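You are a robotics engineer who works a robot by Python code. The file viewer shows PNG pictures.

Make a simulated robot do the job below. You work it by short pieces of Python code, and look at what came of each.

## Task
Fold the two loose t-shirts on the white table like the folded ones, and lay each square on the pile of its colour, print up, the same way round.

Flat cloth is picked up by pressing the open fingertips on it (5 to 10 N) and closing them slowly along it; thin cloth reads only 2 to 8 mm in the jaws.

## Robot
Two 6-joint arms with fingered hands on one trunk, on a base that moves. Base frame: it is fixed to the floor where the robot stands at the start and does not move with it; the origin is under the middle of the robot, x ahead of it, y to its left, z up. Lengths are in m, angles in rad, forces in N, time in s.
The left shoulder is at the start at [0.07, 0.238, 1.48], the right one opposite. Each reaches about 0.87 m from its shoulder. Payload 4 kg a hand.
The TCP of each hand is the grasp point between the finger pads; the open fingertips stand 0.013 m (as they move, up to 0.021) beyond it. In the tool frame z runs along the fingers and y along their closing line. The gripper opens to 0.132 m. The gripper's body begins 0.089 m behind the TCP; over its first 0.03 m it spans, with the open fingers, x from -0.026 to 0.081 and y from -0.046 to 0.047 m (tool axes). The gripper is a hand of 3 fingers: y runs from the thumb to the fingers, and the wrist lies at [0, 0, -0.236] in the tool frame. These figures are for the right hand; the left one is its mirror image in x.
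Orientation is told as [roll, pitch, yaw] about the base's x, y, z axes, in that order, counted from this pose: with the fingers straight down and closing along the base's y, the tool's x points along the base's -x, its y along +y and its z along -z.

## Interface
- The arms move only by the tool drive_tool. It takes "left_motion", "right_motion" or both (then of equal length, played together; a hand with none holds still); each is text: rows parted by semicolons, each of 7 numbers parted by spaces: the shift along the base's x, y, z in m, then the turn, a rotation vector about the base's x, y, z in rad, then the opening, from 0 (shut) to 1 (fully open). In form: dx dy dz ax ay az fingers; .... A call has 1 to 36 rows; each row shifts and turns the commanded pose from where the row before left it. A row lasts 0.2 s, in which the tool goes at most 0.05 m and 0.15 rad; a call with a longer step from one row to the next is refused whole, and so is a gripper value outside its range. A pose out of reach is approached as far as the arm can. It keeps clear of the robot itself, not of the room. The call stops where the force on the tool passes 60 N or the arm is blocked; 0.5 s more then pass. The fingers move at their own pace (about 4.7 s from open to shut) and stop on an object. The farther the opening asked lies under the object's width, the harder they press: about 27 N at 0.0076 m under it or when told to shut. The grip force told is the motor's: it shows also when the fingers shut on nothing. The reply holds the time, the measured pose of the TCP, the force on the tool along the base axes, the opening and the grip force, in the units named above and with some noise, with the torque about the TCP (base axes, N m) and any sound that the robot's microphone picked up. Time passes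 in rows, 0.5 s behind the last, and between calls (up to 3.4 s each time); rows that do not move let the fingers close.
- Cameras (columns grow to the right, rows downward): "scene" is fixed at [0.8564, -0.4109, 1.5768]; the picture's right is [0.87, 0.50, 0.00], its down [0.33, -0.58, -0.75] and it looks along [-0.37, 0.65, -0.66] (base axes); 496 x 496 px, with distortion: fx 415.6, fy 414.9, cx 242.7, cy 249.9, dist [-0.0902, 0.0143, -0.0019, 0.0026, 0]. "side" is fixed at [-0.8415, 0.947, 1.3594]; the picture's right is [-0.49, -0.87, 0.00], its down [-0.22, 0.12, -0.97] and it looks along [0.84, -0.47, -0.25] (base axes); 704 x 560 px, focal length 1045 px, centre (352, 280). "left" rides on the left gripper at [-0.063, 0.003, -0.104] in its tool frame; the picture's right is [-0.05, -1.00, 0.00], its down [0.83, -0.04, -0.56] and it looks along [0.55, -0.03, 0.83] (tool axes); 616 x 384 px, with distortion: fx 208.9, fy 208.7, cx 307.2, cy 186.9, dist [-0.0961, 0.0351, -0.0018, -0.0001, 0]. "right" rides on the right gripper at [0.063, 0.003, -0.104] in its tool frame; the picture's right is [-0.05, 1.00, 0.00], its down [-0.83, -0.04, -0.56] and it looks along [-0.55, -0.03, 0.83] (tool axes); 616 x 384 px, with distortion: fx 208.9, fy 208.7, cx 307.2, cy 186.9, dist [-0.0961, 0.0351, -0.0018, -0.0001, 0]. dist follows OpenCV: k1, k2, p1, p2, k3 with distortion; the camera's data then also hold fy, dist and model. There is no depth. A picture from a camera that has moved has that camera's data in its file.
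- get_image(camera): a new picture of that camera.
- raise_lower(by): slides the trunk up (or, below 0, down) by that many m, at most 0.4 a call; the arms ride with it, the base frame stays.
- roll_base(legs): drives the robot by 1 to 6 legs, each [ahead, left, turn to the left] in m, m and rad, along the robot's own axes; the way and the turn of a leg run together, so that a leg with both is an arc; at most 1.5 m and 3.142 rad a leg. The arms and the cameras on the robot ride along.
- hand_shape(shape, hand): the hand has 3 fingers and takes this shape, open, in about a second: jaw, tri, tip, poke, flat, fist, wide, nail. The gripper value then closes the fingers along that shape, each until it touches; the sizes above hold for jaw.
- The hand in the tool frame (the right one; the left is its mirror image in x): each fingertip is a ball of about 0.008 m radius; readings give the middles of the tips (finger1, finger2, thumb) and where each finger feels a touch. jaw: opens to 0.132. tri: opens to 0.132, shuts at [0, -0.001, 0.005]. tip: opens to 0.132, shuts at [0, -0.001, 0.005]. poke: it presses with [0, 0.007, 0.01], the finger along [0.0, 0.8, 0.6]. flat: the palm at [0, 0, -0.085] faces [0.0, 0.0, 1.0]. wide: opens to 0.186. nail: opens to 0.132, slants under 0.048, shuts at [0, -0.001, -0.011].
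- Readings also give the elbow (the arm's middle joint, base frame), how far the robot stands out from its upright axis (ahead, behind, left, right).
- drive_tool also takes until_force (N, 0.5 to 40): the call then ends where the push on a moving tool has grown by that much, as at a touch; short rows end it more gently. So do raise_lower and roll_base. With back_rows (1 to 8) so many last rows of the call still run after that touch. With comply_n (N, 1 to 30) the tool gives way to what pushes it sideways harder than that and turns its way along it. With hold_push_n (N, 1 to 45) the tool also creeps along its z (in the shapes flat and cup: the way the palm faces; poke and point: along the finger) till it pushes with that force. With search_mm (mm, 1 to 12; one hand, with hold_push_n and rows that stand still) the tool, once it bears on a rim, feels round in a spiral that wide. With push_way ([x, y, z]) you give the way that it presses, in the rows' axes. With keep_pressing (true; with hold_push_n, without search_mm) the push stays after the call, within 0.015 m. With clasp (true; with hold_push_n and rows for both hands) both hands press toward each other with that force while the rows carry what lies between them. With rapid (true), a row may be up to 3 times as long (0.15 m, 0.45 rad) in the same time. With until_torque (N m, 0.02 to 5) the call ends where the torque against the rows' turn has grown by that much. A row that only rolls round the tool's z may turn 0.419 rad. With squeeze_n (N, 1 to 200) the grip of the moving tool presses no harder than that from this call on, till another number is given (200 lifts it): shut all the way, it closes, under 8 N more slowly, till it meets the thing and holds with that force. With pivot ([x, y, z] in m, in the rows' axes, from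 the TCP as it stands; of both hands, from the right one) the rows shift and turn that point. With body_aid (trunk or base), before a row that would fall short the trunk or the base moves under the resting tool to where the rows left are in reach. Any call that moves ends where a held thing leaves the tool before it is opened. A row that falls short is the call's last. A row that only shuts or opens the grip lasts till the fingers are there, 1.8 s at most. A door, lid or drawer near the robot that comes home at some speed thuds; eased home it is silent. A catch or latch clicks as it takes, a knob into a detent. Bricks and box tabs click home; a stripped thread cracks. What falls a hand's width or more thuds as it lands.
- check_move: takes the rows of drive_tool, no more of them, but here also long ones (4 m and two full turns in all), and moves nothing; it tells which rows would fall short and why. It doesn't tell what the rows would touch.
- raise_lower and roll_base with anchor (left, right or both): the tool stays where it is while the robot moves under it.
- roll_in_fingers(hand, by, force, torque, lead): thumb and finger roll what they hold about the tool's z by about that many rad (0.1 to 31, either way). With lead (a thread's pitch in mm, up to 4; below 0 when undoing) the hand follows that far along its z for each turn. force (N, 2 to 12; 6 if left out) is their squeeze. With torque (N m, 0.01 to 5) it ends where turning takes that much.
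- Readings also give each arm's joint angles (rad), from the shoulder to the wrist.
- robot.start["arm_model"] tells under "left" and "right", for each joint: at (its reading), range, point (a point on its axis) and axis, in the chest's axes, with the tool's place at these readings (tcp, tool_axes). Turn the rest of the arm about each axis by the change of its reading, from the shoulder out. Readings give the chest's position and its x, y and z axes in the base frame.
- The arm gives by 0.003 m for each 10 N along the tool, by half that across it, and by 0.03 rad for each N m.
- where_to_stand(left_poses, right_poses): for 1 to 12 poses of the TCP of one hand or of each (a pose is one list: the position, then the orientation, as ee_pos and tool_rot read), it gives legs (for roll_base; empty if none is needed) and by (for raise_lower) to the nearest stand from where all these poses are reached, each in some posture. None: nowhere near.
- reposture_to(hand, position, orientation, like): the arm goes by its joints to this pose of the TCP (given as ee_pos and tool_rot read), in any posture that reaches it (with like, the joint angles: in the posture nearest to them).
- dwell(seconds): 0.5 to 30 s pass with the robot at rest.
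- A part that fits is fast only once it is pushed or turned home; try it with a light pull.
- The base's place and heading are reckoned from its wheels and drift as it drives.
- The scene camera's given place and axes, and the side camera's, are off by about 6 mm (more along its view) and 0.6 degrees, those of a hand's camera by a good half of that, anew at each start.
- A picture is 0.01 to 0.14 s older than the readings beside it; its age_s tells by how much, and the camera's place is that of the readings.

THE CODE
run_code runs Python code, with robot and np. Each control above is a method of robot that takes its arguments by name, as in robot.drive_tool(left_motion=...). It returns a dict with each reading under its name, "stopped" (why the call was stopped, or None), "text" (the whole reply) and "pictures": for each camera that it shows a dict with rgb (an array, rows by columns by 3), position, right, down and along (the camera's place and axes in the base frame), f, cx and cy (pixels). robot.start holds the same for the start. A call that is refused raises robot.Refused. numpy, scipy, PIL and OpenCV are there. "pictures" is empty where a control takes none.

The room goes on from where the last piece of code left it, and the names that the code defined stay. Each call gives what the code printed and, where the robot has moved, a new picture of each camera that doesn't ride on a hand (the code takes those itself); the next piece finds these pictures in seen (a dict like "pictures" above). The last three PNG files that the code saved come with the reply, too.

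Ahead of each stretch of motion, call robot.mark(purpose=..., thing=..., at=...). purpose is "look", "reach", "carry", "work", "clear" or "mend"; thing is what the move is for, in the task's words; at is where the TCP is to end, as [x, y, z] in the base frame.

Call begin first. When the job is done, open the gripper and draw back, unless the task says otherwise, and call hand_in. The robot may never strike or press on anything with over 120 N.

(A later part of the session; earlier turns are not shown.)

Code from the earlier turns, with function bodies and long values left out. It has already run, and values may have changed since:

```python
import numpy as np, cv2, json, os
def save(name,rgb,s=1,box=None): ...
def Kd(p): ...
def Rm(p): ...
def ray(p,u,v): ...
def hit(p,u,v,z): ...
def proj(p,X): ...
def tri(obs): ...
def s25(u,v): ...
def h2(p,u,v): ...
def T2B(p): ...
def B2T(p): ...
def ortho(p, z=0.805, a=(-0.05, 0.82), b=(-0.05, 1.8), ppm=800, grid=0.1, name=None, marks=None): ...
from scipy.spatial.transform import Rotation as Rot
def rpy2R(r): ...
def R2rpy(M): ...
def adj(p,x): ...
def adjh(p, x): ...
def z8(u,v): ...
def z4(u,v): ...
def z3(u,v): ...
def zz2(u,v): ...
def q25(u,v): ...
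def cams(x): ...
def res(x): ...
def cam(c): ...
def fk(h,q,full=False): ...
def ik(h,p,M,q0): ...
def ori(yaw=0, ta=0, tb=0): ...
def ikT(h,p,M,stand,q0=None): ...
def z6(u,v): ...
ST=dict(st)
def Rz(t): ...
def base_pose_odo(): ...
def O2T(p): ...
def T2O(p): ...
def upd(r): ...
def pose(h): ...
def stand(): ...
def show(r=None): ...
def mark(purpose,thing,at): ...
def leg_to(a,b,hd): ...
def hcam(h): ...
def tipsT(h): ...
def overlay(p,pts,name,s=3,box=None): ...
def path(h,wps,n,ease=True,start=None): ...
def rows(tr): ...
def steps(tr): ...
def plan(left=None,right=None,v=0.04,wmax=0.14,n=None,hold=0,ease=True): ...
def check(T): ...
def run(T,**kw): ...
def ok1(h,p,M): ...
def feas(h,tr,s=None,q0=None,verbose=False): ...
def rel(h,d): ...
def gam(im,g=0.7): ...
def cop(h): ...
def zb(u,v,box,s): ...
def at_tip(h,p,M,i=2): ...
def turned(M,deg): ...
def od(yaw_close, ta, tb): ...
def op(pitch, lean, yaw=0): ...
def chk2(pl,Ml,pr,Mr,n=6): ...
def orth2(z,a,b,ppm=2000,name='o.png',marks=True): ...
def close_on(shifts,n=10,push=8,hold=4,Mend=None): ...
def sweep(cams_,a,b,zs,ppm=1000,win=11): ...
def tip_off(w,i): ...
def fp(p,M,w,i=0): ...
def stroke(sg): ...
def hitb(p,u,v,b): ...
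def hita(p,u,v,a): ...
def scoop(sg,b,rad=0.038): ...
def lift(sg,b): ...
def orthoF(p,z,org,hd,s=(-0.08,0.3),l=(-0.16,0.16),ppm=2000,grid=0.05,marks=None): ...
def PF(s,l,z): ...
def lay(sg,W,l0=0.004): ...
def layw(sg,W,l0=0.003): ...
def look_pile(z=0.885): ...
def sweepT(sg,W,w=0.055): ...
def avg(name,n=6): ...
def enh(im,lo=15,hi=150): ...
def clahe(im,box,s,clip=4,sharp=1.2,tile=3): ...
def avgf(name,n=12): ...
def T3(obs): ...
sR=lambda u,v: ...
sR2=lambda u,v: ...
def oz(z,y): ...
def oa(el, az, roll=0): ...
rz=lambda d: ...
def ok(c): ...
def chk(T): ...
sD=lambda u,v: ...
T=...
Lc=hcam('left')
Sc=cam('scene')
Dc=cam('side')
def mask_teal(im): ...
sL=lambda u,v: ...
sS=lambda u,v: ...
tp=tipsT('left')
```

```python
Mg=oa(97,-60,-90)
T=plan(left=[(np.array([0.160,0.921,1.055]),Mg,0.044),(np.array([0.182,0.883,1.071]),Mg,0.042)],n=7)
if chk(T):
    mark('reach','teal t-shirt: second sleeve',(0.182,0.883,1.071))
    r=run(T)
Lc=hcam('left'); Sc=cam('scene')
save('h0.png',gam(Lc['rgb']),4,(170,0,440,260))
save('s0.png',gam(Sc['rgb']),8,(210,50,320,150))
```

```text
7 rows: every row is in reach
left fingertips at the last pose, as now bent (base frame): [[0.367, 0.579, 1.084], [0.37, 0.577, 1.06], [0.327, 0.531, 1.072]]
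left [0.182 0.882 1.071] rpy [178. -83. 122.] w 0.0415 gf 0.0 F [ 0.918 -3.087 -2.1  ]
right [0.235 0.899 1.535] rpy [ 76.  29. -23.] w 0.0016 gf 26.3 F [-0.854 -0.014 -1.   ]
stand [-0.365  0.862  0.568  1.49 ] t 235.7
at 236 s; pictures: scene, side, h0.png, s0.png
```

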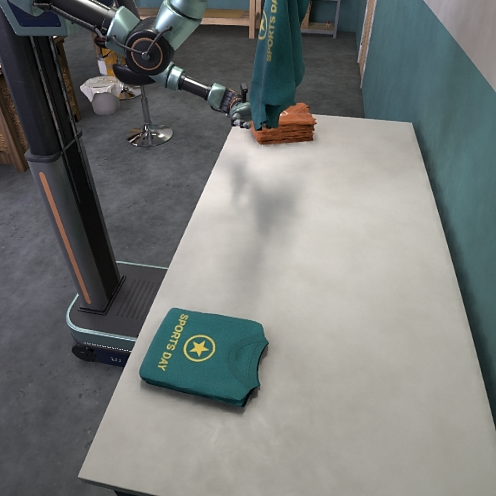

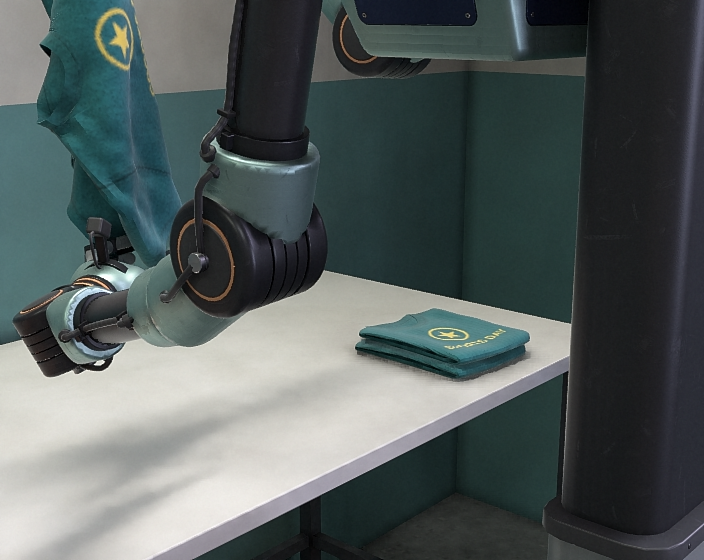

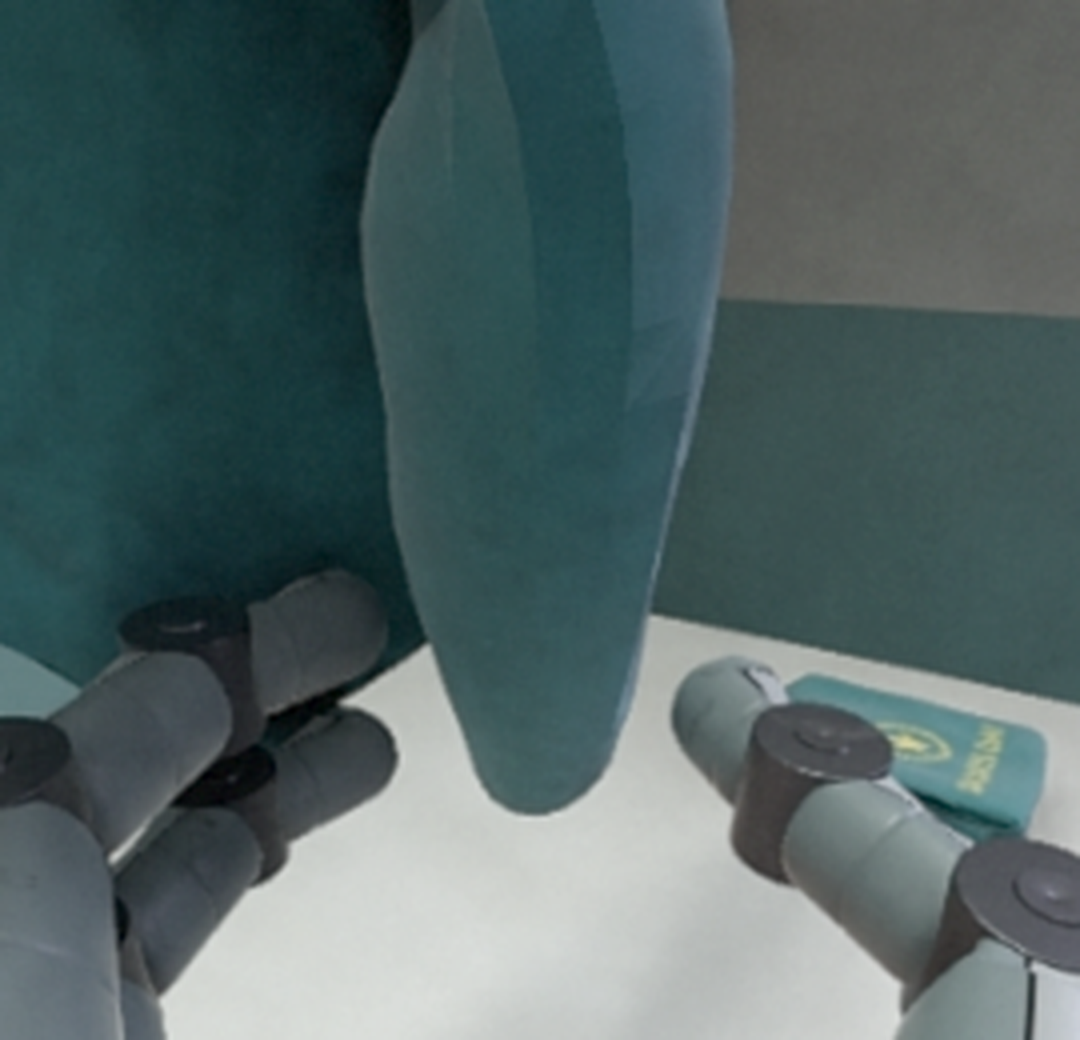

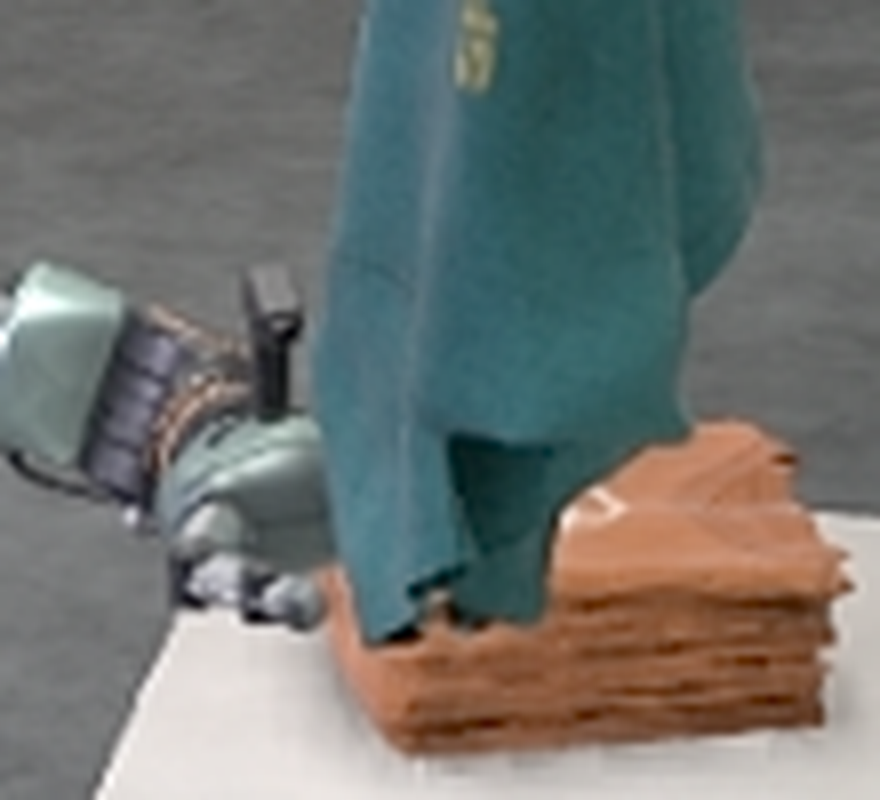

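```python
sS=lambda u,v:(Sc,210+u/8-.5,50+v/8-.5)
sL=lambda u,v:(Lc,170+u/4-.5,v/4-.5)
tp=tipsT('left'); print(tp,((proj(Sc,T2B(tp[2]))-[210,50]+.5)*8).round(),((proj(Lc,T2B(tp[2]))-[170,0]+.5)*4).round())
pL,ML=pose('left')
X=T3([sL(540,812),sS(385+8,645+5)]); print(X,ML.T@(X-pL))
for z in (1.045,1.05,1.055): 
    X=B2T(hit(*sL(540,812),z)); print(X.round(3),(ML.T@(X-pL)).round(3))
```

```text
[[0.21  0.893 1.084]
 [0.21  0.891 1.059]
 [0.159 0.864 1.072]] [[311. 597.]] [[749. 704.]]
[array([0.001, 0.001])] [0.186 0.876 1.049] [0.023 0.    0.004]
[0.191 0.869 1.045] [0.028 0.001 0.012]
[0.187 0.876 1.05 ] [0.022 0.001 0.005]
[0.183 0.884 1.055] [ 0.016  0.001 -0.003]
at 236 s; pictures: none, as the robot has not moved
```

```python
T=plan(left=[(pL+ML@np.array([-0.001,0,0.005]),Mg,0.0)],n=8,hold=2,ease=False)
r=run(T)
Lc=hcam('left'); save('h0.png',gam(Lc['rgb']),4,(170,0,440,260))
print(r['left_fingertips'])
```

```text
left [0.185 0.878 1.073] rpy [180. -83. 120.] w 0.0092 gf 27.5 F [ 1.113 -2.838 -1.9  ]
right [0.235 0.899 1.535] rpy [ 76.  29. -23.] w 0.0016 gf 27.1 F [-0.821  0.08  -0.9  ]
stand [-0.365  0.862  0.568  1.49 ] t 238.7
[[-0.0124, 0.007, 0.0013], [0.0118, 0.0066, 0.0031], [0.0004, -0.0049, -0.001]]
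at 239 s; pictures: scene, side, h0.png
```

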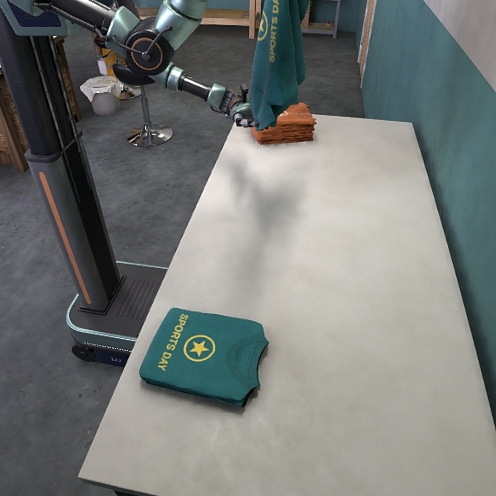

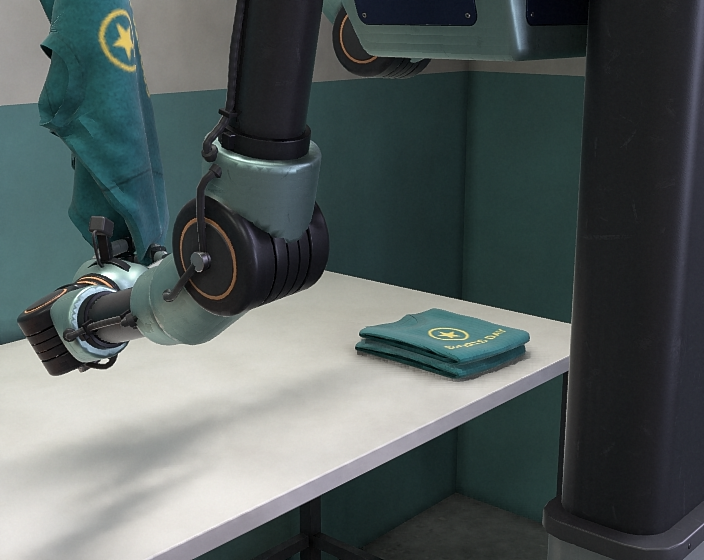

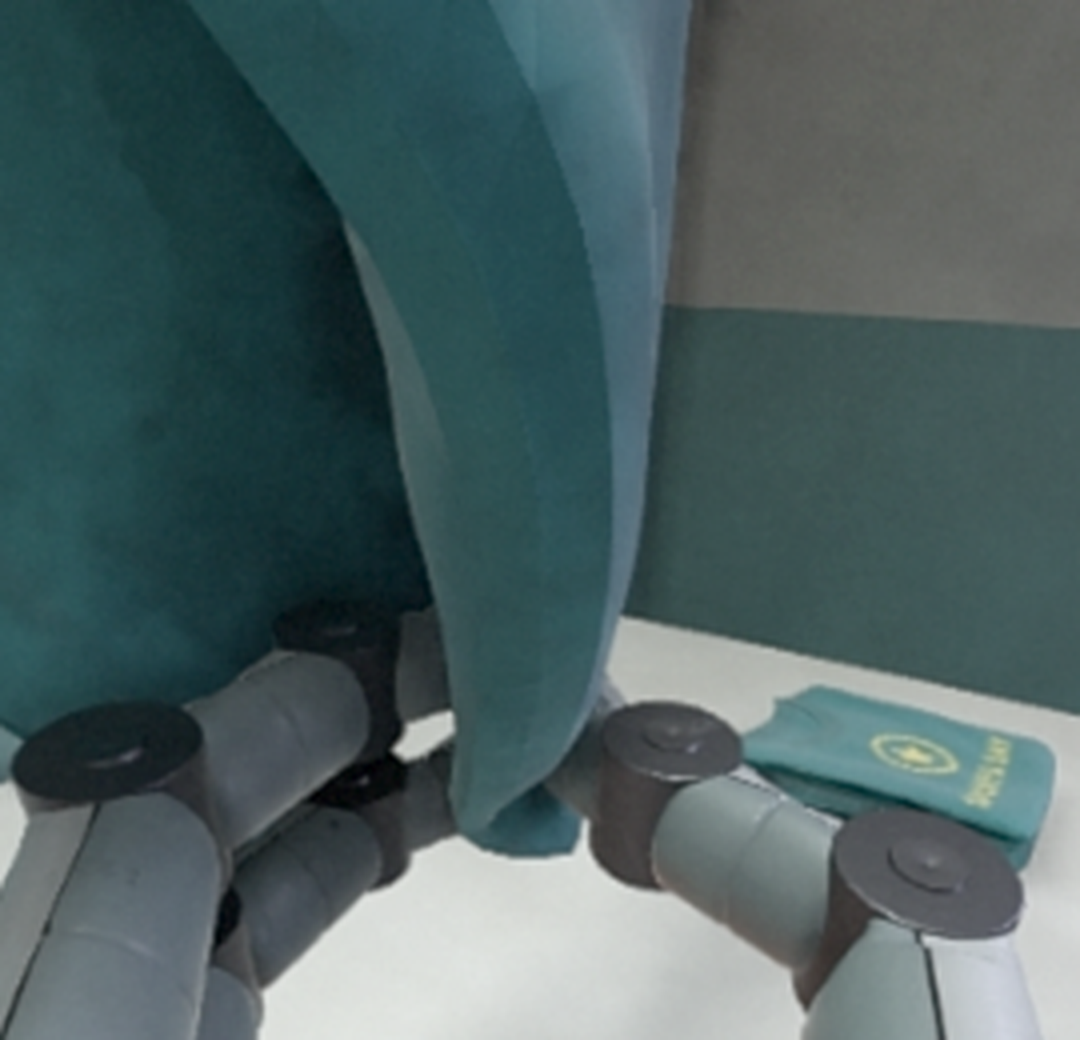

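```python
pL,ML=pose('left'); pR,MR=pose('right')
print(np.linalg.norm(pL-pR))
c0=(pL+pR)/2; c1=np.array([0.16,0.865,1.30]); d0=(pR-pL)/2
Ls=[];Rs=[]
ang0=np.arctan2(-d0[1],d0[2])
for k in (1,2,3,4):
    t=k/4; ang=ang0+(np.pi/2-ang0)*t; rad=0.224+0.004*(t==1)
    d=np.array([d0[0]*(1-t),-rad*np.sin(ang),rad*np.cos(ang)]); c=c0+(c1-c0)*t
    Ls.append((c-d,oa(97-32*t,-60-10*t,-90+10*t),0)); Rs.append((c+d,oa(78-13*t,74-4*t,30+40*t),0))
    print((c-d).round(3),(c+d).round(3))
T=plan(left=Ls,right=Rs,v=0.03,hold=2)
if chk(T):
    mark('work','teal t-shirt: spread it by both sleeves',c1)
    r=run(T); print(r['stopped'])
```

```text
0.4659159688184127
[0.179 0.961 1.093] [0.216 0.804 1.513]
[0.172 1.031 1.14 ] [0.198 0.722 1.464]
[0.166 1.077 1.213] [0.179 0.665 1.389]
[0.16  1.093 1.3  ] [0.16  0.637 1.3  ]
19 rows: every row is in reach
left fingertips at the last pose, as now bent (base frame): [[0.262, 0.746, 1.311], [0.259, 0.756, 1.289], [0.249, 0.746, 1.299]]
right fingertips at the last pose, as now bent (base frame): [[0.409, 0.329, 1.311], [0.411, 0.317, 1.289], [0.404, 0.319, 1.299]]
left [0.16  1.093 1.3  ] rpy [ 21. -63. -92.] w 0.0058 gf 27.2 F [ 0.036 -2.879 -2.   ]
right [0.16  0.637 1.3  ] rpy [ 36.  58. -70.] w 0.0012 gf 26.6 F [-0.687  0.457 -0.6  ]
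stand [-0.365  0.862  0.568  1.49 ] t 244.1
None
at 244 s; pictures: scene, side
```

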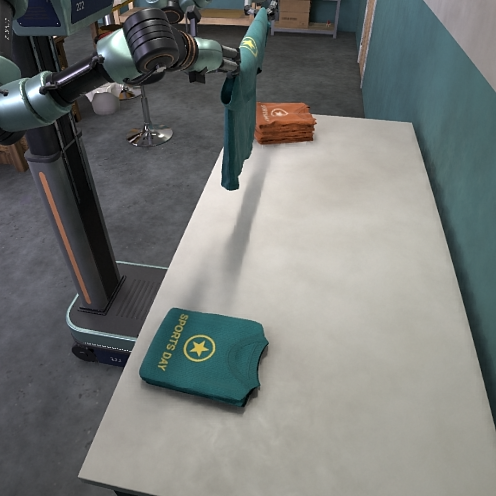

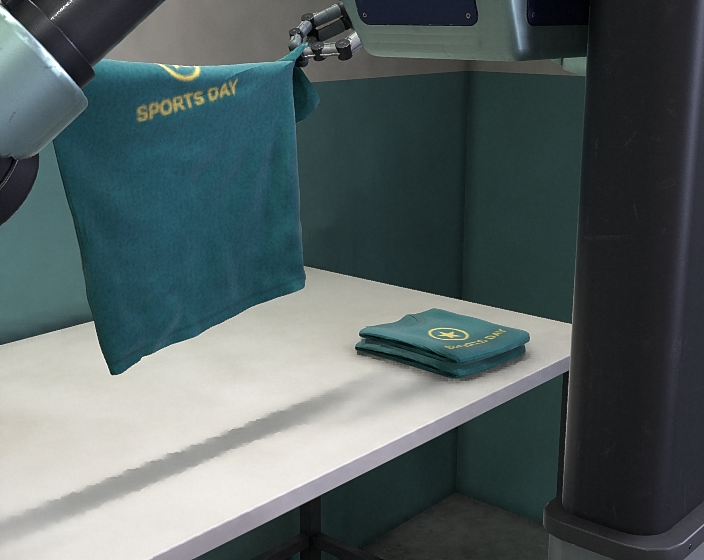

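```python
Lc=hcam('left'); Rc=hcam('right'); Sc=cam('scene'); Dc=cam('side')
save('h0.png',gam(np.vstack([Lc['rgb'],Rc['rgb']])),1.7)
save('s0.png',gam(Sc['rgb']),4,(130,0,350,260))
```

```text
at 246 s; pictures: h0.png, s0.png
```

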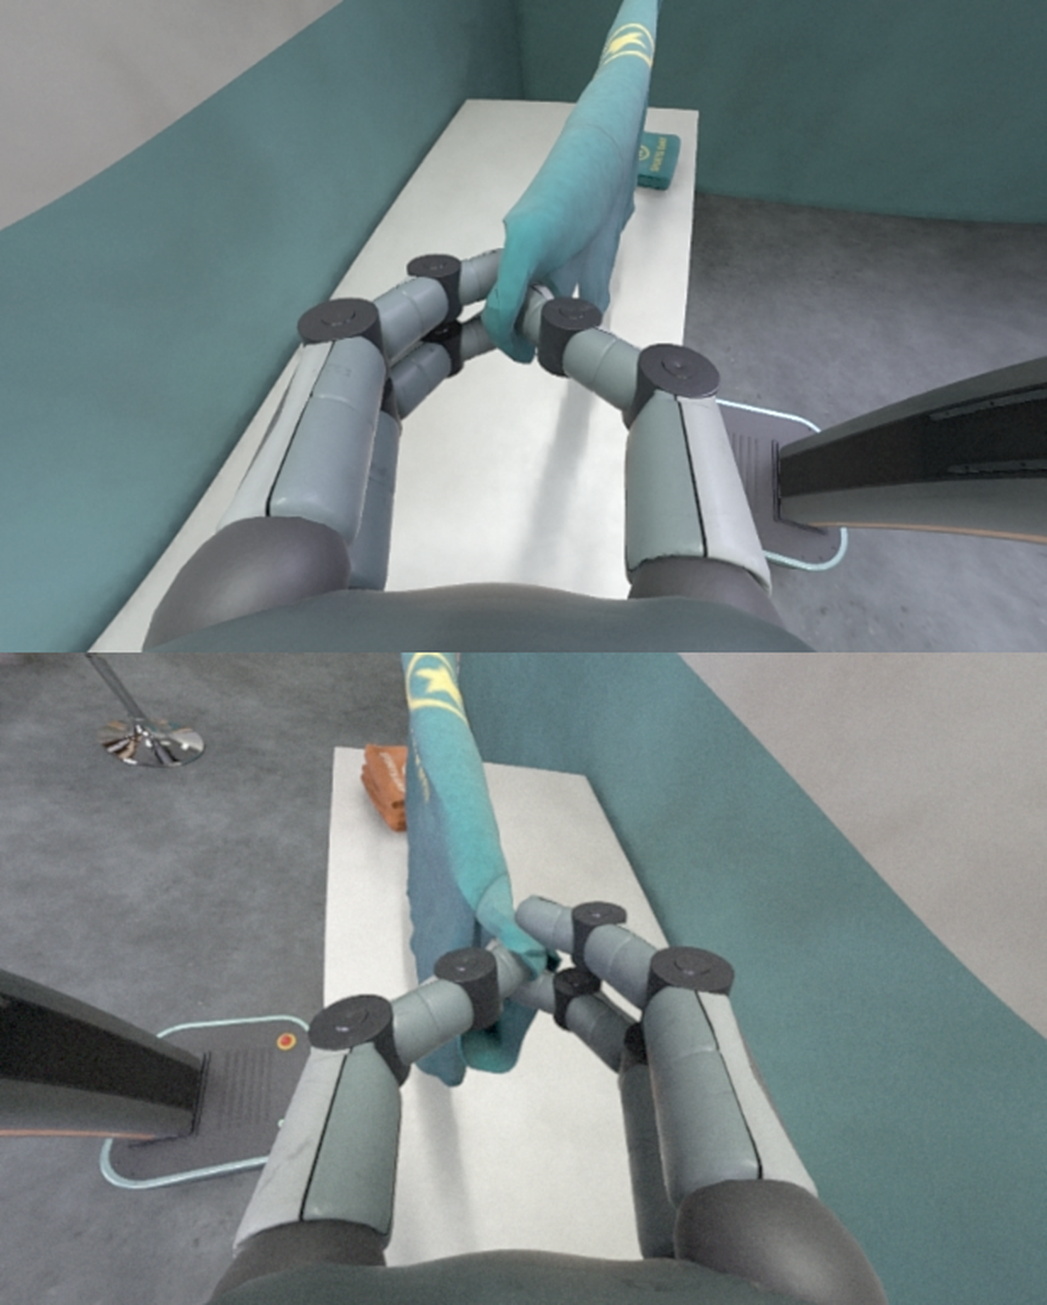

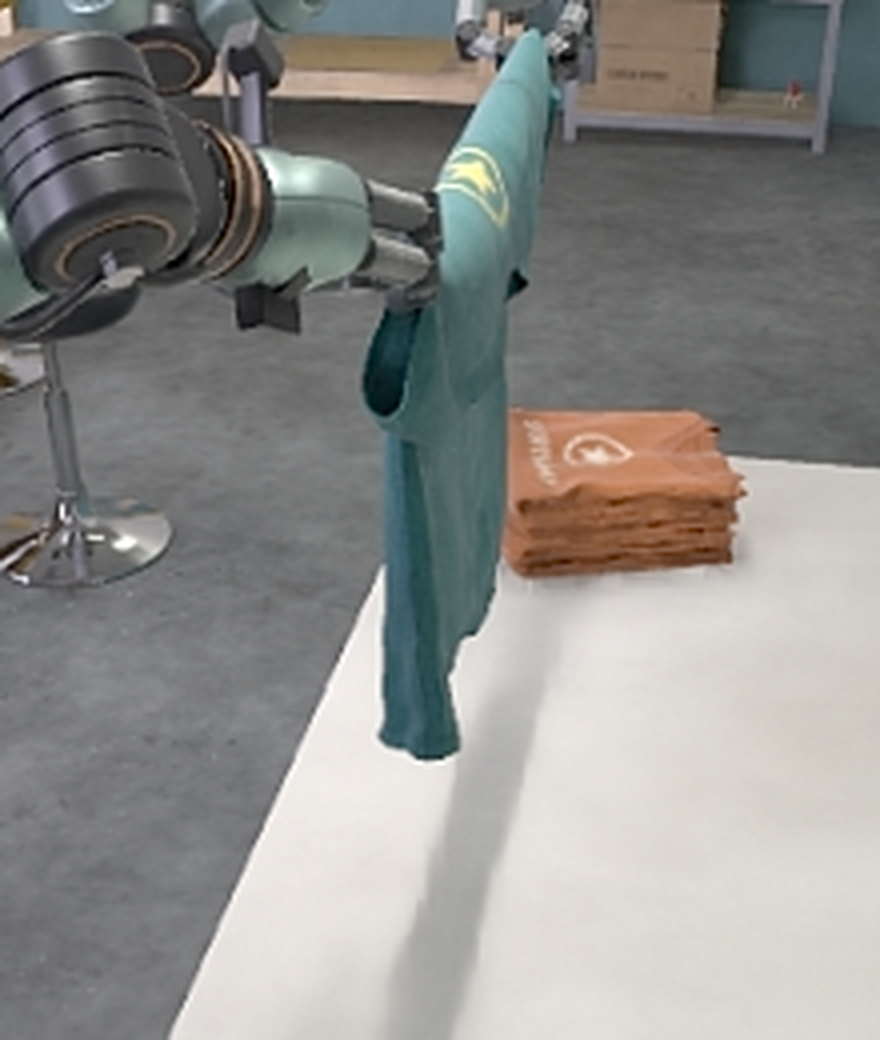

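```python
Dc=cam('side')
def tb(X,ax,val): return X if abs(X[ax]-val)<1e-6 else B2T(X)
for uv in [(113,375),(304,288),(296,122)]:
    print(uv,tb(hita(Dc,*uv,0.155),0,0.155).round(3))
# robot-frame plan (heading -45 in the table frame)
def RF(f,l,z,s=None):
    s=stand() if s is None else s
    c_,s_=np.cos(np.radians(s[2])),np.sin(np.radians(s[2]))
    return np.array([s[0]+c_*f-s_*l,s[1]+s_*f+c_*l,z])
def RM(M,s=None):
    s=stand() if s is None else s
    return rz(s[2])@M
def tiltv(el,az,yaw):
    # vertical hand, fingers toward heading 'yaw', then tilted by el toward heading az
    ax=np.array([np.sin(np.radians(az)),-np.cos(np.radians(az)),0])
    return Rot.from_rotvec(ax*np.radians(el)).as_matrix()@rz(yaw)@op(0,0)
print(tiltv(65,-70,10).round(2), pose('left')[1].round(2))
def layW(db,z,elL,azL,yL,elR,azR,roR,aL=0.638,aR=0.182):
    k=np.sqrt(.5)
    return ((k*(aL-db),k*(aL+db),z),tiltv(elL,azL,yL)),((k*(aR-db),k*(aR+db),z),oa(elR,azR,roR))
WP=[layW(-0.58,1.205,80,-30,-25,62,62,62),layW(-0.50,1.11,66,-28,-30,60,64,58),layW(-0.42,1.025,50,-25,-35,58,66,52),layW(-0.34,0.94,33,-22,-40,56,69,46),layW(-0.27,0.865,18,-20,-45,55,72,40)]
S1_=(-0.09,1.11,-45,1.35)
for h,i in (('left',0),('right',1)):
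    q0=np.array(ST[h+'_joint angles'])
    for w in WP:
        p_,M_=w[i]; q,e,J=ikT(h,RF(*p_,s=S1_),RM(M_,S1_),S1_,q0); q0=q
        wr=np.array(p_)-0.236*M_[:,2]
        print(h,np.round(p_,3),q.round(2),round(e,4),'wrist',wr.round(3))
```

```text
(113, 375) [0.155 0.955 0.943]
(304, 288) [0.155 0.63  0.982]
(296, 122) [0.155 0.643 1.211]
[[ 0.02  0.95  0.31]
 [ 0.45  0.27 -0.85]
 [-0.89  0.16 -0.42]] [[ 0.02  0.95  0.31]
 [ 0.45  0.27 -0.85]
 [-0.89  0.16 -0.42]]
left [0.861 0.041 1.205] [ 0.98 -0.14  0.    0.83  0.73 -0.59 -0.71] 0.0 wrist [0.66  0.157 1.246]
left [0.805 0.098 1.11 ] [ 0.74 -0.08  0.    1.15  0.5  -0.86 -0.62] 0.0 wrist [0.614 0.199 1.206]
left [0.748 0.154 1.025] [ 0.61 -0.01  0.    1.28  0.36 -1.1  -0.64] 0.0 wrist [0.584 0.231 1.177]
left [0.692 0.211 0.94 ] [ 0.54  0.05  0.    1.27  0.27 -1.28 -0.72] 0.0 wrist [0.572 0.259 1.138]
left [0.642 0.26  0.865] [ 0.54  0.1   0.    1.11  0.21 -1.37 -0.84] 0.0 wrist [0.574 0.285 1.089]
right [ 0.539 -0.281  1.205] [ 0.32  0.98  0.    1.82  1.85 -1.25  0.29] 0.0 wrist [ 0.441 -0.465  1.316]
right [ 0.482 -0.225  1.11 ] [-0.01  0.96  0.    2.03  1.74 -1.05  0.17] 0.0 wrist [ 0.393 -0.409  1.228]
right [ 0.426 -0.168  1.025] [-0.21  0.69  0.    2.13  1.44 -1.1   0.01] 0.0 wrist [ 0.344 -0.351  1.15 ]
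right [ 0.369 -0.112  0.94 ] [-0.37  0.31  0.    2.11  1.15 -1.24 -0.33] 0.0 wrist [ 0.299 -0.294  1.072]
right [ 0.32  -0.062  0.865] [-0.48  0.03  0.    1.98  0.98 -1.26 -0.74] 0.0 wrist [ 0.26  -0.246  1.   ]
at 246 s; pictures: none, as the robot has not moved
```

```python
w=WP[0]
def wp(w,i,z=None):
    p_,M_=w[i]; p_=list(p_)
    if z is not None: p_[2]=z
    return (RF(*p_),RM(M_),0)
pL,ML=pose('left'); pR,MR=pose('right')
midL=(RF(0.70,0.16,1.31),RM(tiltv(73,-50,-8)),0)
T=plan(left=[midL,wp(w,0,1.315)],right=[wp(w,1,1.315)],v=0.035)
if chk(T):
    mark('carry','teal t-shirt: lay it flat, print down',(0.32,0.53,1.175))
    r=run(T); print(r['stopped'])
    lg=leg_to(-0.09,1.11,-45); print(lg)
    r=robot.roll_base(legs=[lg]); upd(r); show(r); print(r['stopped'])
```

```text
14 rows: every row is in reach
left fingertips at the last pose, as now bent (base frame): [[0.633, 0.679, 1.322], [0.636, 0.702, 1.32], [0.631, 0.69, 1.311]]
right fingertips at the last pose, as now bent (base frame): [[0.442, 0.287, 1.326], [0.445, 0.273, 1.305], [0.438, 0.277, 1.314]]
left [0.496 0.912 1.315] rpy [  80.   -5. -118.] w 0.0045 gf 26.8 F [ 0.332 -2.347 -1.7  ]
right [0.178 0.585 1.314] rpy [ 42.  52. -69.] w 0.0013 gf 27.1 F [-0.249  0.195 -0.5  ]
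stand [-0.365  0.862  0.568  1.49 ] t 249.8
None
[0.16491867705743665, 0.34252722642055045, -0.7953136300065596]
left [0.54  0.534 1.315] rpy [  80.   -5. -164.] w 0.0043 gf 27.2 F [-1.297 -1.555 -2.2  ]
right [0.083 0.535 1.314] rpy [  42.   51. -115.] w 0.0004 gf 26.7 F [ 0.228  0.343 -0.5  ]
stand [ -0.088   1.122 -45.326   1.49 ] t 253.1
None
at 253 s; pictures: scene, side
```

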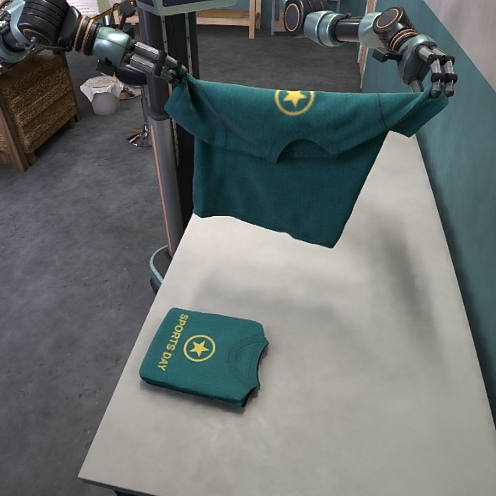

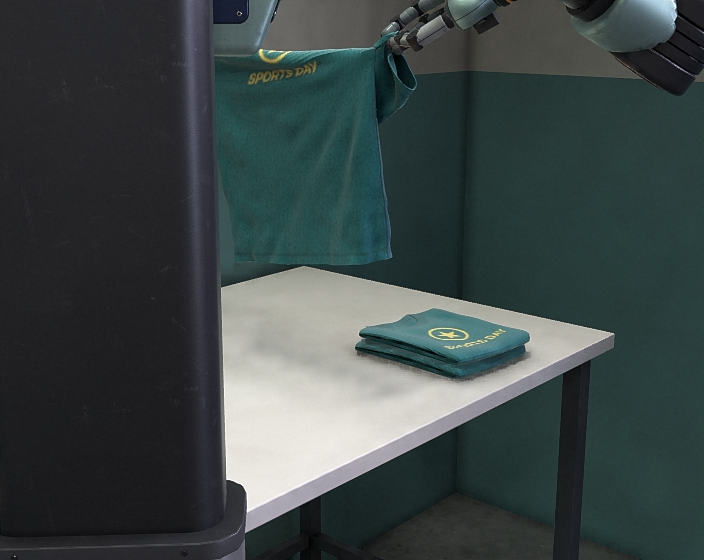

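```python
Sc=seen['scene']; Sc=cam('scene')
for uv in [(199,217),(333,248),(387,131),(198,137),(277,163)]:
    print(uv,tb(hitb(Sc,*uv,0.53),1,0.53).round(3))
mark('carry','teal t-shirt: lay it flat, print down',(0.32,0.85,0.86))
r=robot.raise_lower(by=-0.14); upd(r); show(r)
WP2=[layW(-0.50,1.095,66,-28,-30,60,64,58),layW(-0.42,1.012,50,-25,-35,58,66,52),layW(-0.34,0.93,33,-22,-40,56,69,46),layW(-0.27,0.862,18,-20,-45,55,72,40)]
T=plan(left=[wp(w,0) for w in WP2],right=[wp(w,1) for w in WP2],v=0.035)
if chk(T) and r['right_grip_force']>10:
    r=run(T); print(r['stopped'])
```

```text
(199, 217) [0.101 0.53  0.994]
(333, 248) [0.411 0.53  0.946]
(387, 131) [0.469 0.53  1.237]
(198, 137) [0.115 0.53  1.195]
(277, 163) [0.274 0.53  1.151]
left [0.539 0.534 1.176] rpy [  80.   -5. -164.] w 0.0043 gf 27.1 F [-1.364 -1.744 -1.8  ]
right [0.082 0.535 1.176] rpy [  42.   51. -115.] w 0.0004 gf 27.0 F [ 0.168  0.471 -0.7  ]
stand [ -0.088   1.122 -45.326   1.35 ] t 256.7
16 rows: every row is in reach
left fingertips at the last pose, as now bent (base frame): [[0.692, 0.638, 0.859], [0.714, 0.645, 0.861], [0.699, 0.652, 0.859]]
right fingertips at the last pose, as now bent (base frame): [[0.276, 0.511, 0.87], [0.276, 0.491, 0.854], [0.27, 0.499, 0.861]]
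left [0.548 0.848 0.862] rpy [  16.    8. -179.] w 0.0039 gf 27.2 F [-0.599  0.107 -0.6  ]
right [0.093 0.852 0.862] rpy [ 47.  32. -89.] w 0.0001 gf 27.7 F [-0.283  0.101 -0.2  ]
stand [ -0.088   1.122 -45.326   1.35 ] t 261.5
None
at 262 s; pictures: scene, side
```

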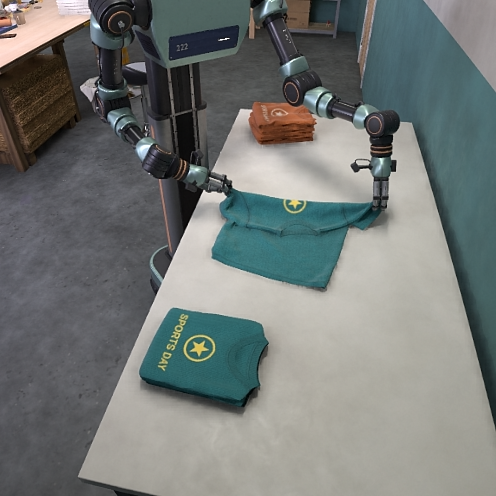

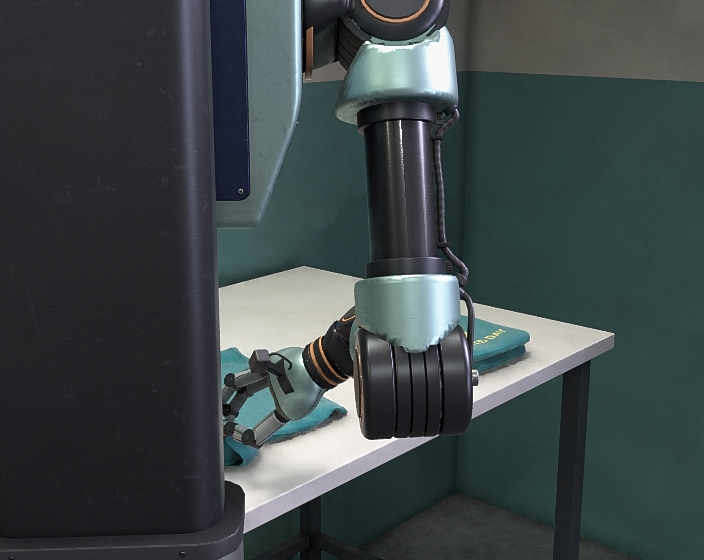

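```python
Sc=avgf('scene',4); Lc=hcam('left'); Rc=hcam('right')
save('s0.png',gam(Sc['rgb']),5,(190,160,410,310))
ortho(Sc,z=0.806,a=(-0.02,0.66),b=(0.42,1.10),ppm=1400,grid=0.05,name='o.png')
save('h0.png',gam(np.vstack([Lc['rgb'],Rc['rgb']])),1.7)
```

```text
at 266 s; pictures: s0.png, o.png, h0.png
```

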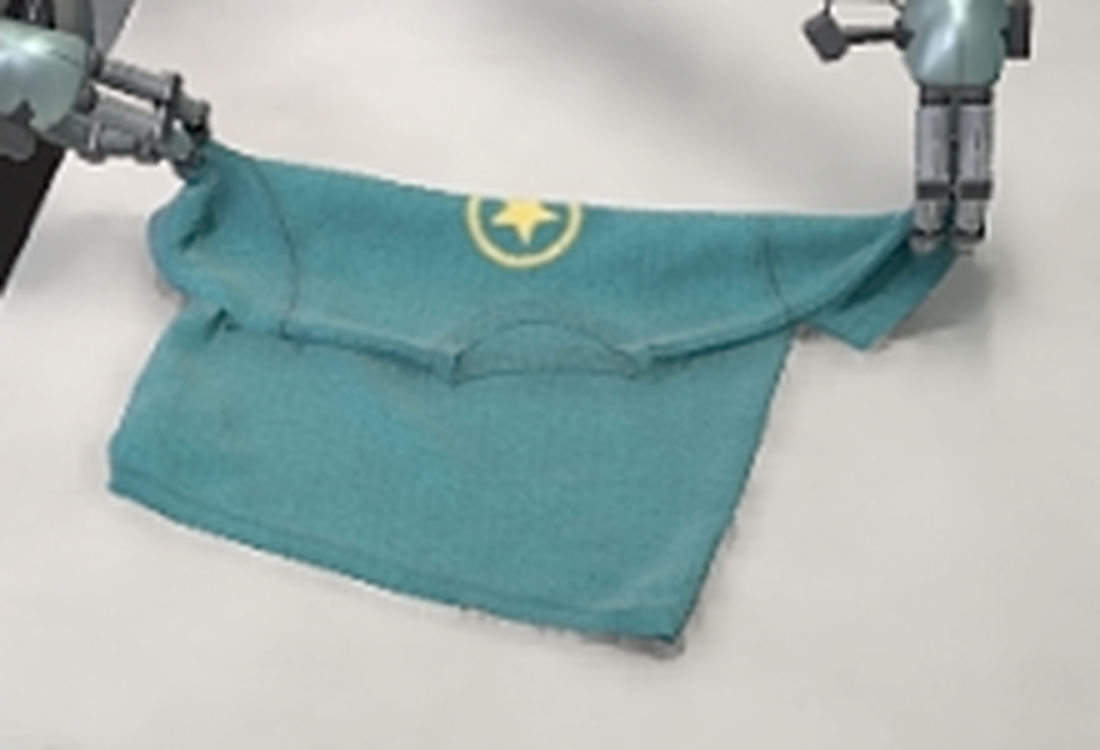

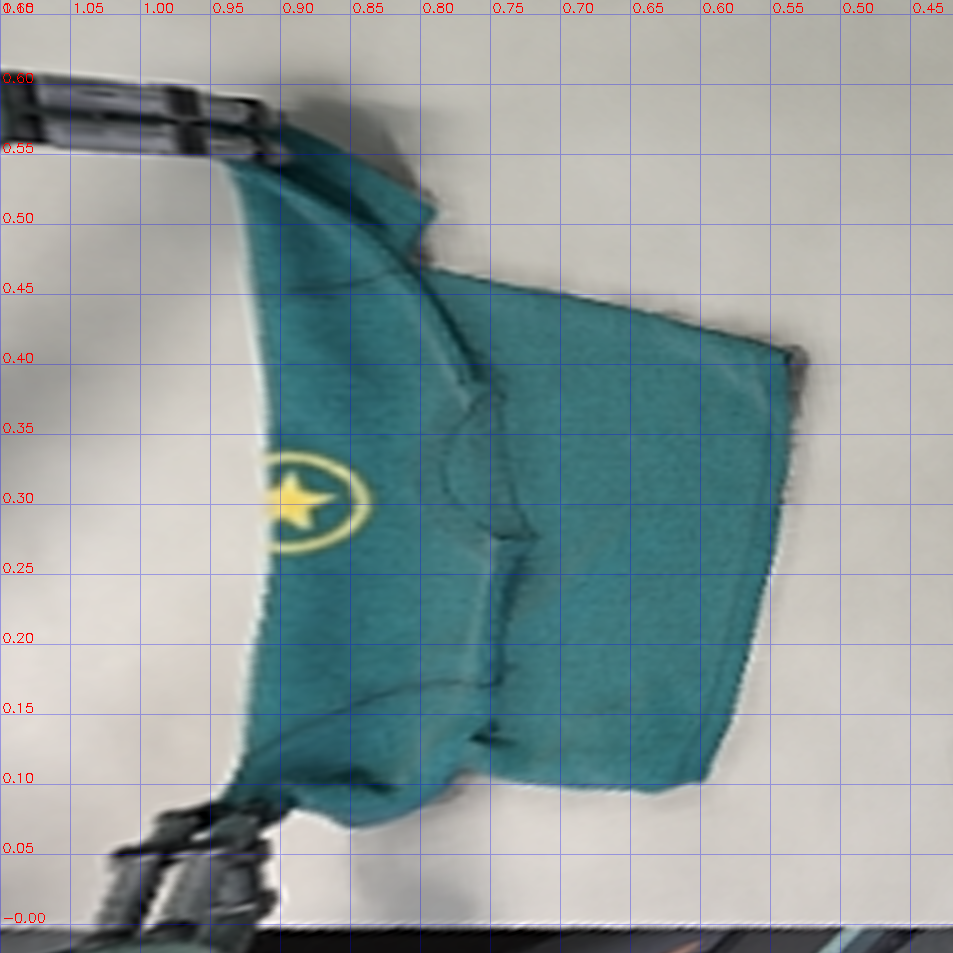

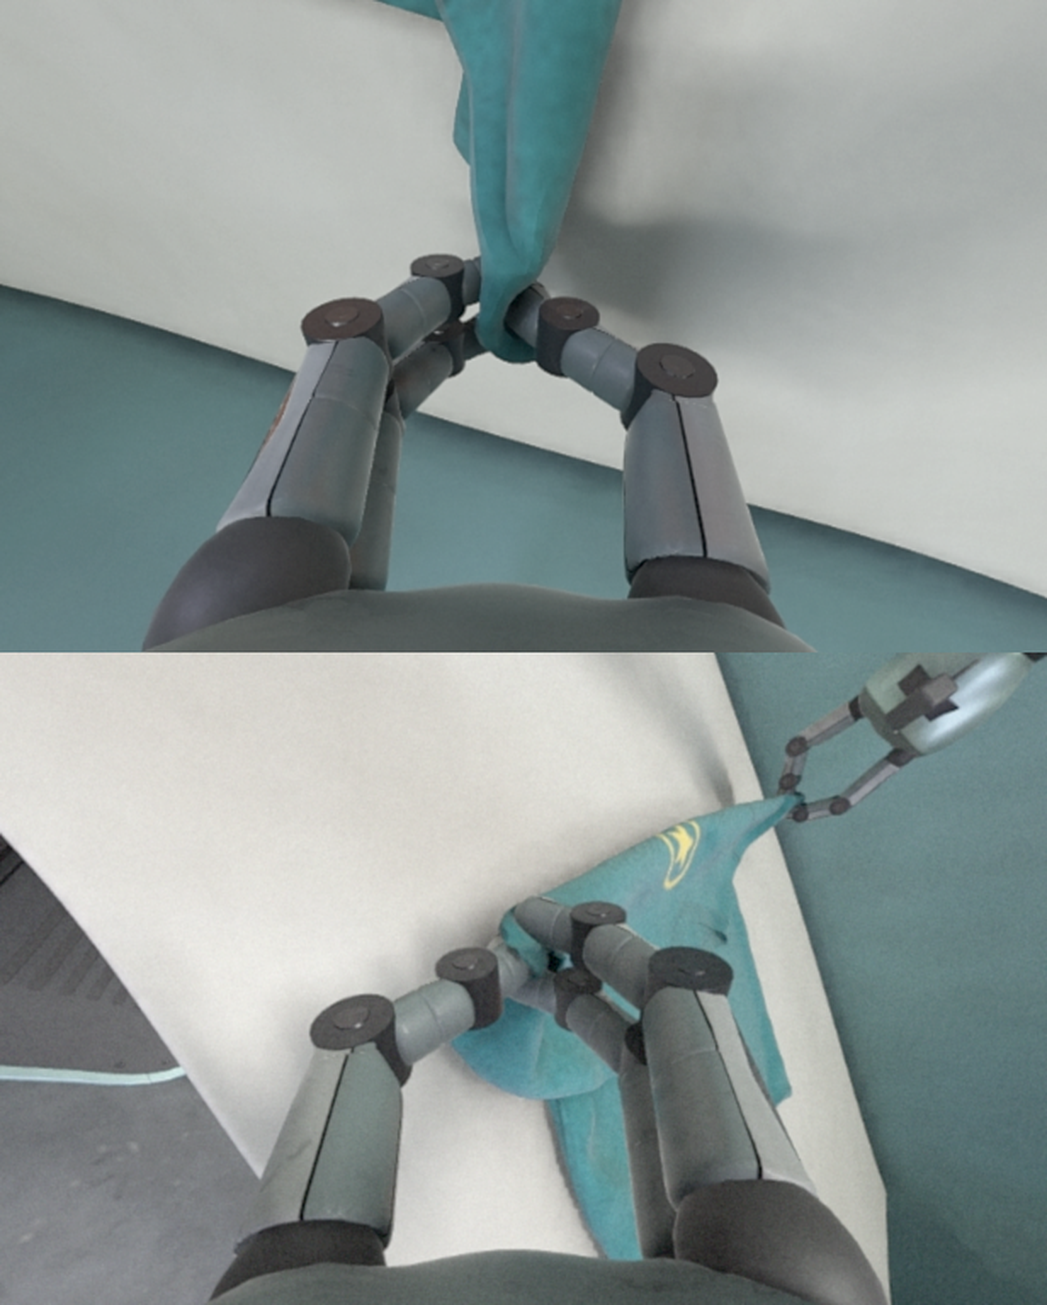

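```python
pL,ML=pose('left'); pR,MR=pose('right')
ML2=RM(tiltv(8,-20,-35)); MR2=RM(oa(56,76,45))
T=plan(left=[(np.array([0.548,0.905,0.853]),RM(tiltv(12,-20,-40)),0),(np.array([0.538,0.972,0.838]),ML2,0)],right=[(np.array([0.092,0.872,0.853]),MR2,0)],n=9)
if chk(T):
    mark('work','teal t-shirt: straighten it',(0.538,0.972,0.838))
    r=run(T); print(r['stopped'])
Sc=cam('scene')
save('s0.png',gam(Sc['rgb']),5,(190,150,410,300))
ortho(Sc,z=0.806,a=(-0.02,0.66),b=(0.42,1.10),ppm=1400,grid=0.05,name='o.png')
```

```text
9 rows: every row is in reach
left fingertips at the last pose, as now bent (base frame): [[0.642, 0.75, 0.836], [0.663, 0.761, 0.835], [0.647, 0.765, 0.837]]
right fingertips at the last pose, as now bent (base frame): [[0.268, 0.53, 0.861], [0.27, 0.511, 0.845], [0.262, 0.518, 0.852]]
left [0.537 0.972 0.838] rpy [   8.    2. -170.] w 0.0037 gf 26.5 F [-0.538 -0.021 -0.4  ]
right [0.093 0.872 0.852] rpy [ 46.  36. -89.] w 0.0 gf 26.3 F [-0.532  0.295  0.1  ]
stand [ -0.088   1.122 -45.326   1.35 ] t 272.6
None
at 273 s; pictures: scene, side, s0.png, o.png
```

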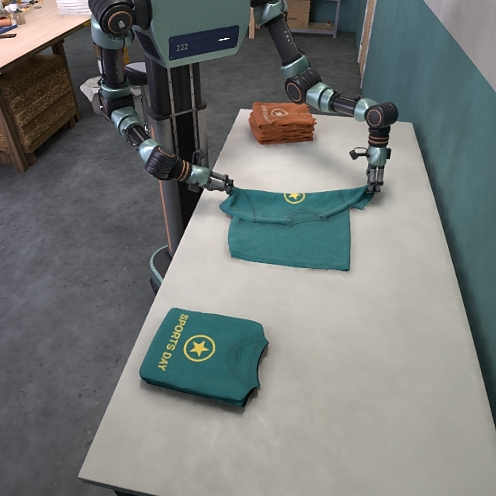

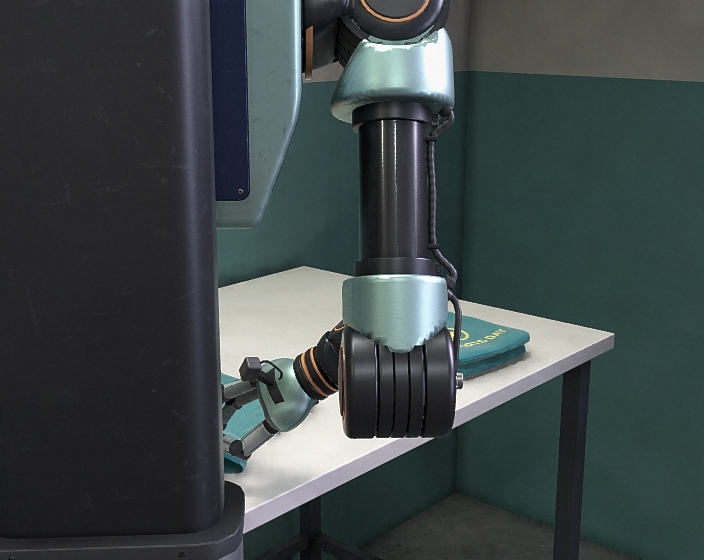

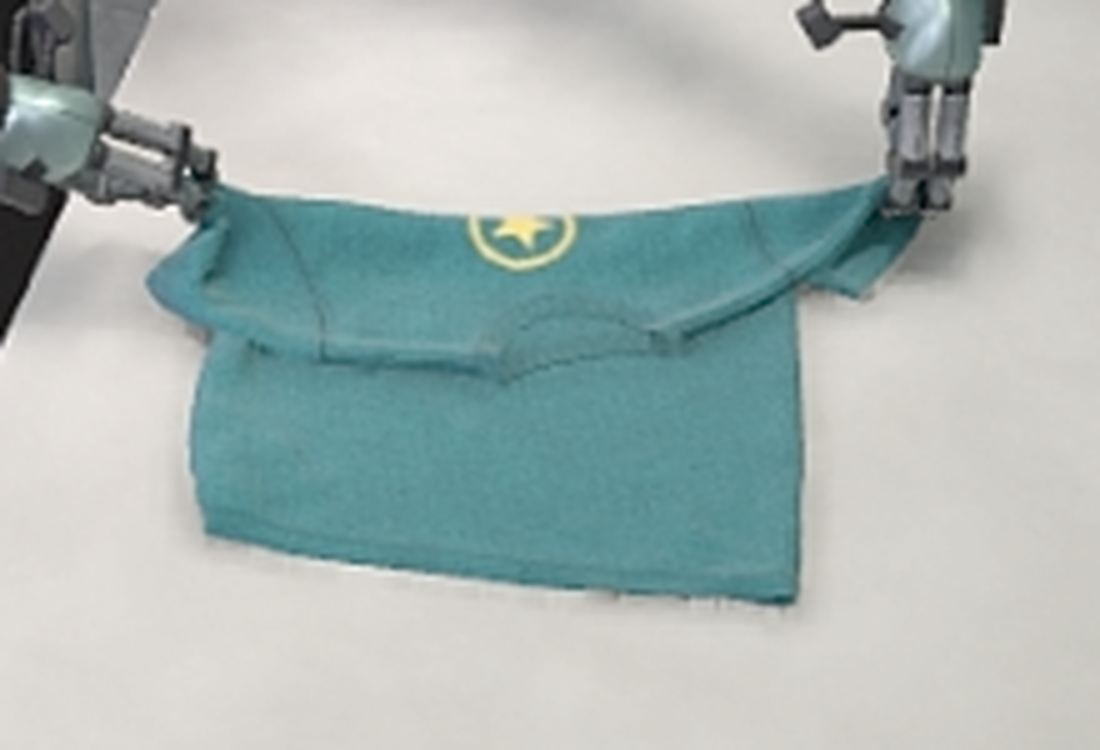

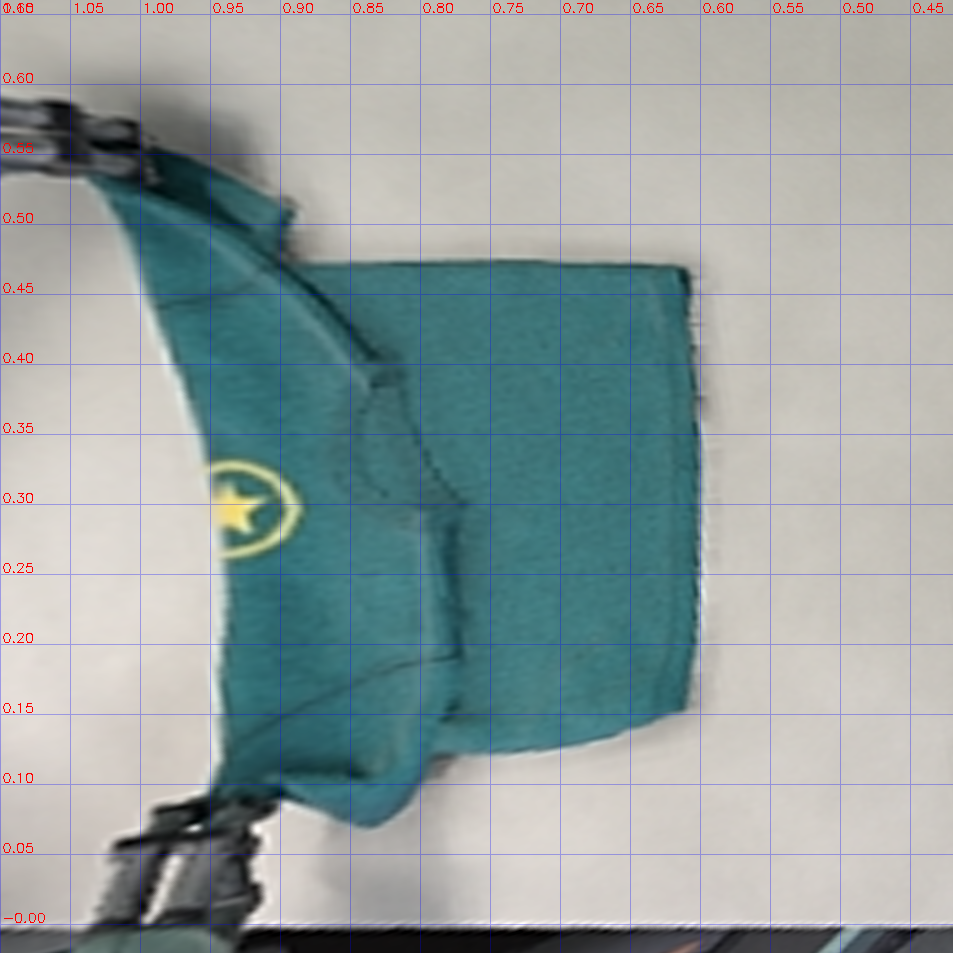

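```python
pL,ML=pose('left'); pR,MR=pose('right')
T=plan(left=[(pL+[0.003,0.002,0.0],ML,0.03,1.0),(pL+[0.012,0.0,0.035],ML,0.038,0.6),(np.array([0.50,0.92,0.95]),RM(tiltv(14,-60,-35)),0.034,1.0)],
       right=[(pR+[-0.002,0,0.002],MR,0.03,1.0),(pR+[-0.028,-0.012,0.03],MR,0.038,0.6),(np.array([0.11,0.80,0.96]),RM(oa(42,80,70)),0.034,1.0)],n=15)
if chk(T):
    mark('clear','teal t-shirt',(0.50,0.92,0.95))
    r=run(T); print(r['stopped'])
Sc=cam('scene');Lc=hcam('left'); Rc=hcam('right')
save('s0.png',gam(Sc['rgb']),5,(190,150,410,300))
save('h0.png',gam(np.vstack([Lc['rgb'],Rc['rgb']])),1.7)
```

```text
15 rows: every row is in reach
left fingertips at the last pose, as now bent (base frame): [[0.624, 0.689, 0.949], [0.646, 0.699, 0.946], [0.63, 0.703, 0.948]]
right fingertips at the last pose, as now bent (base frame): [[0.313, 0.466, 0.965], [0.305, 0.448, 0.951], [0.303, 0.457, 0.96]]
left [0.5   0.919 0.95 ] rpy [  13.   -6. -171.] w 0.0333 gf 0.0 F [-0.532  0.295 -0.3  ]
right [0.11  0.8   0.961] rpy [  17.   39. -119.] w 0.0338 gf 0.1 F [-0.532  0.295  0.1  ]
stand [ -0.088   1.122 -45.326   1.35 ] t 277.2
None
at 277 s; pictures: scene, side, s0.png, h0.png
```

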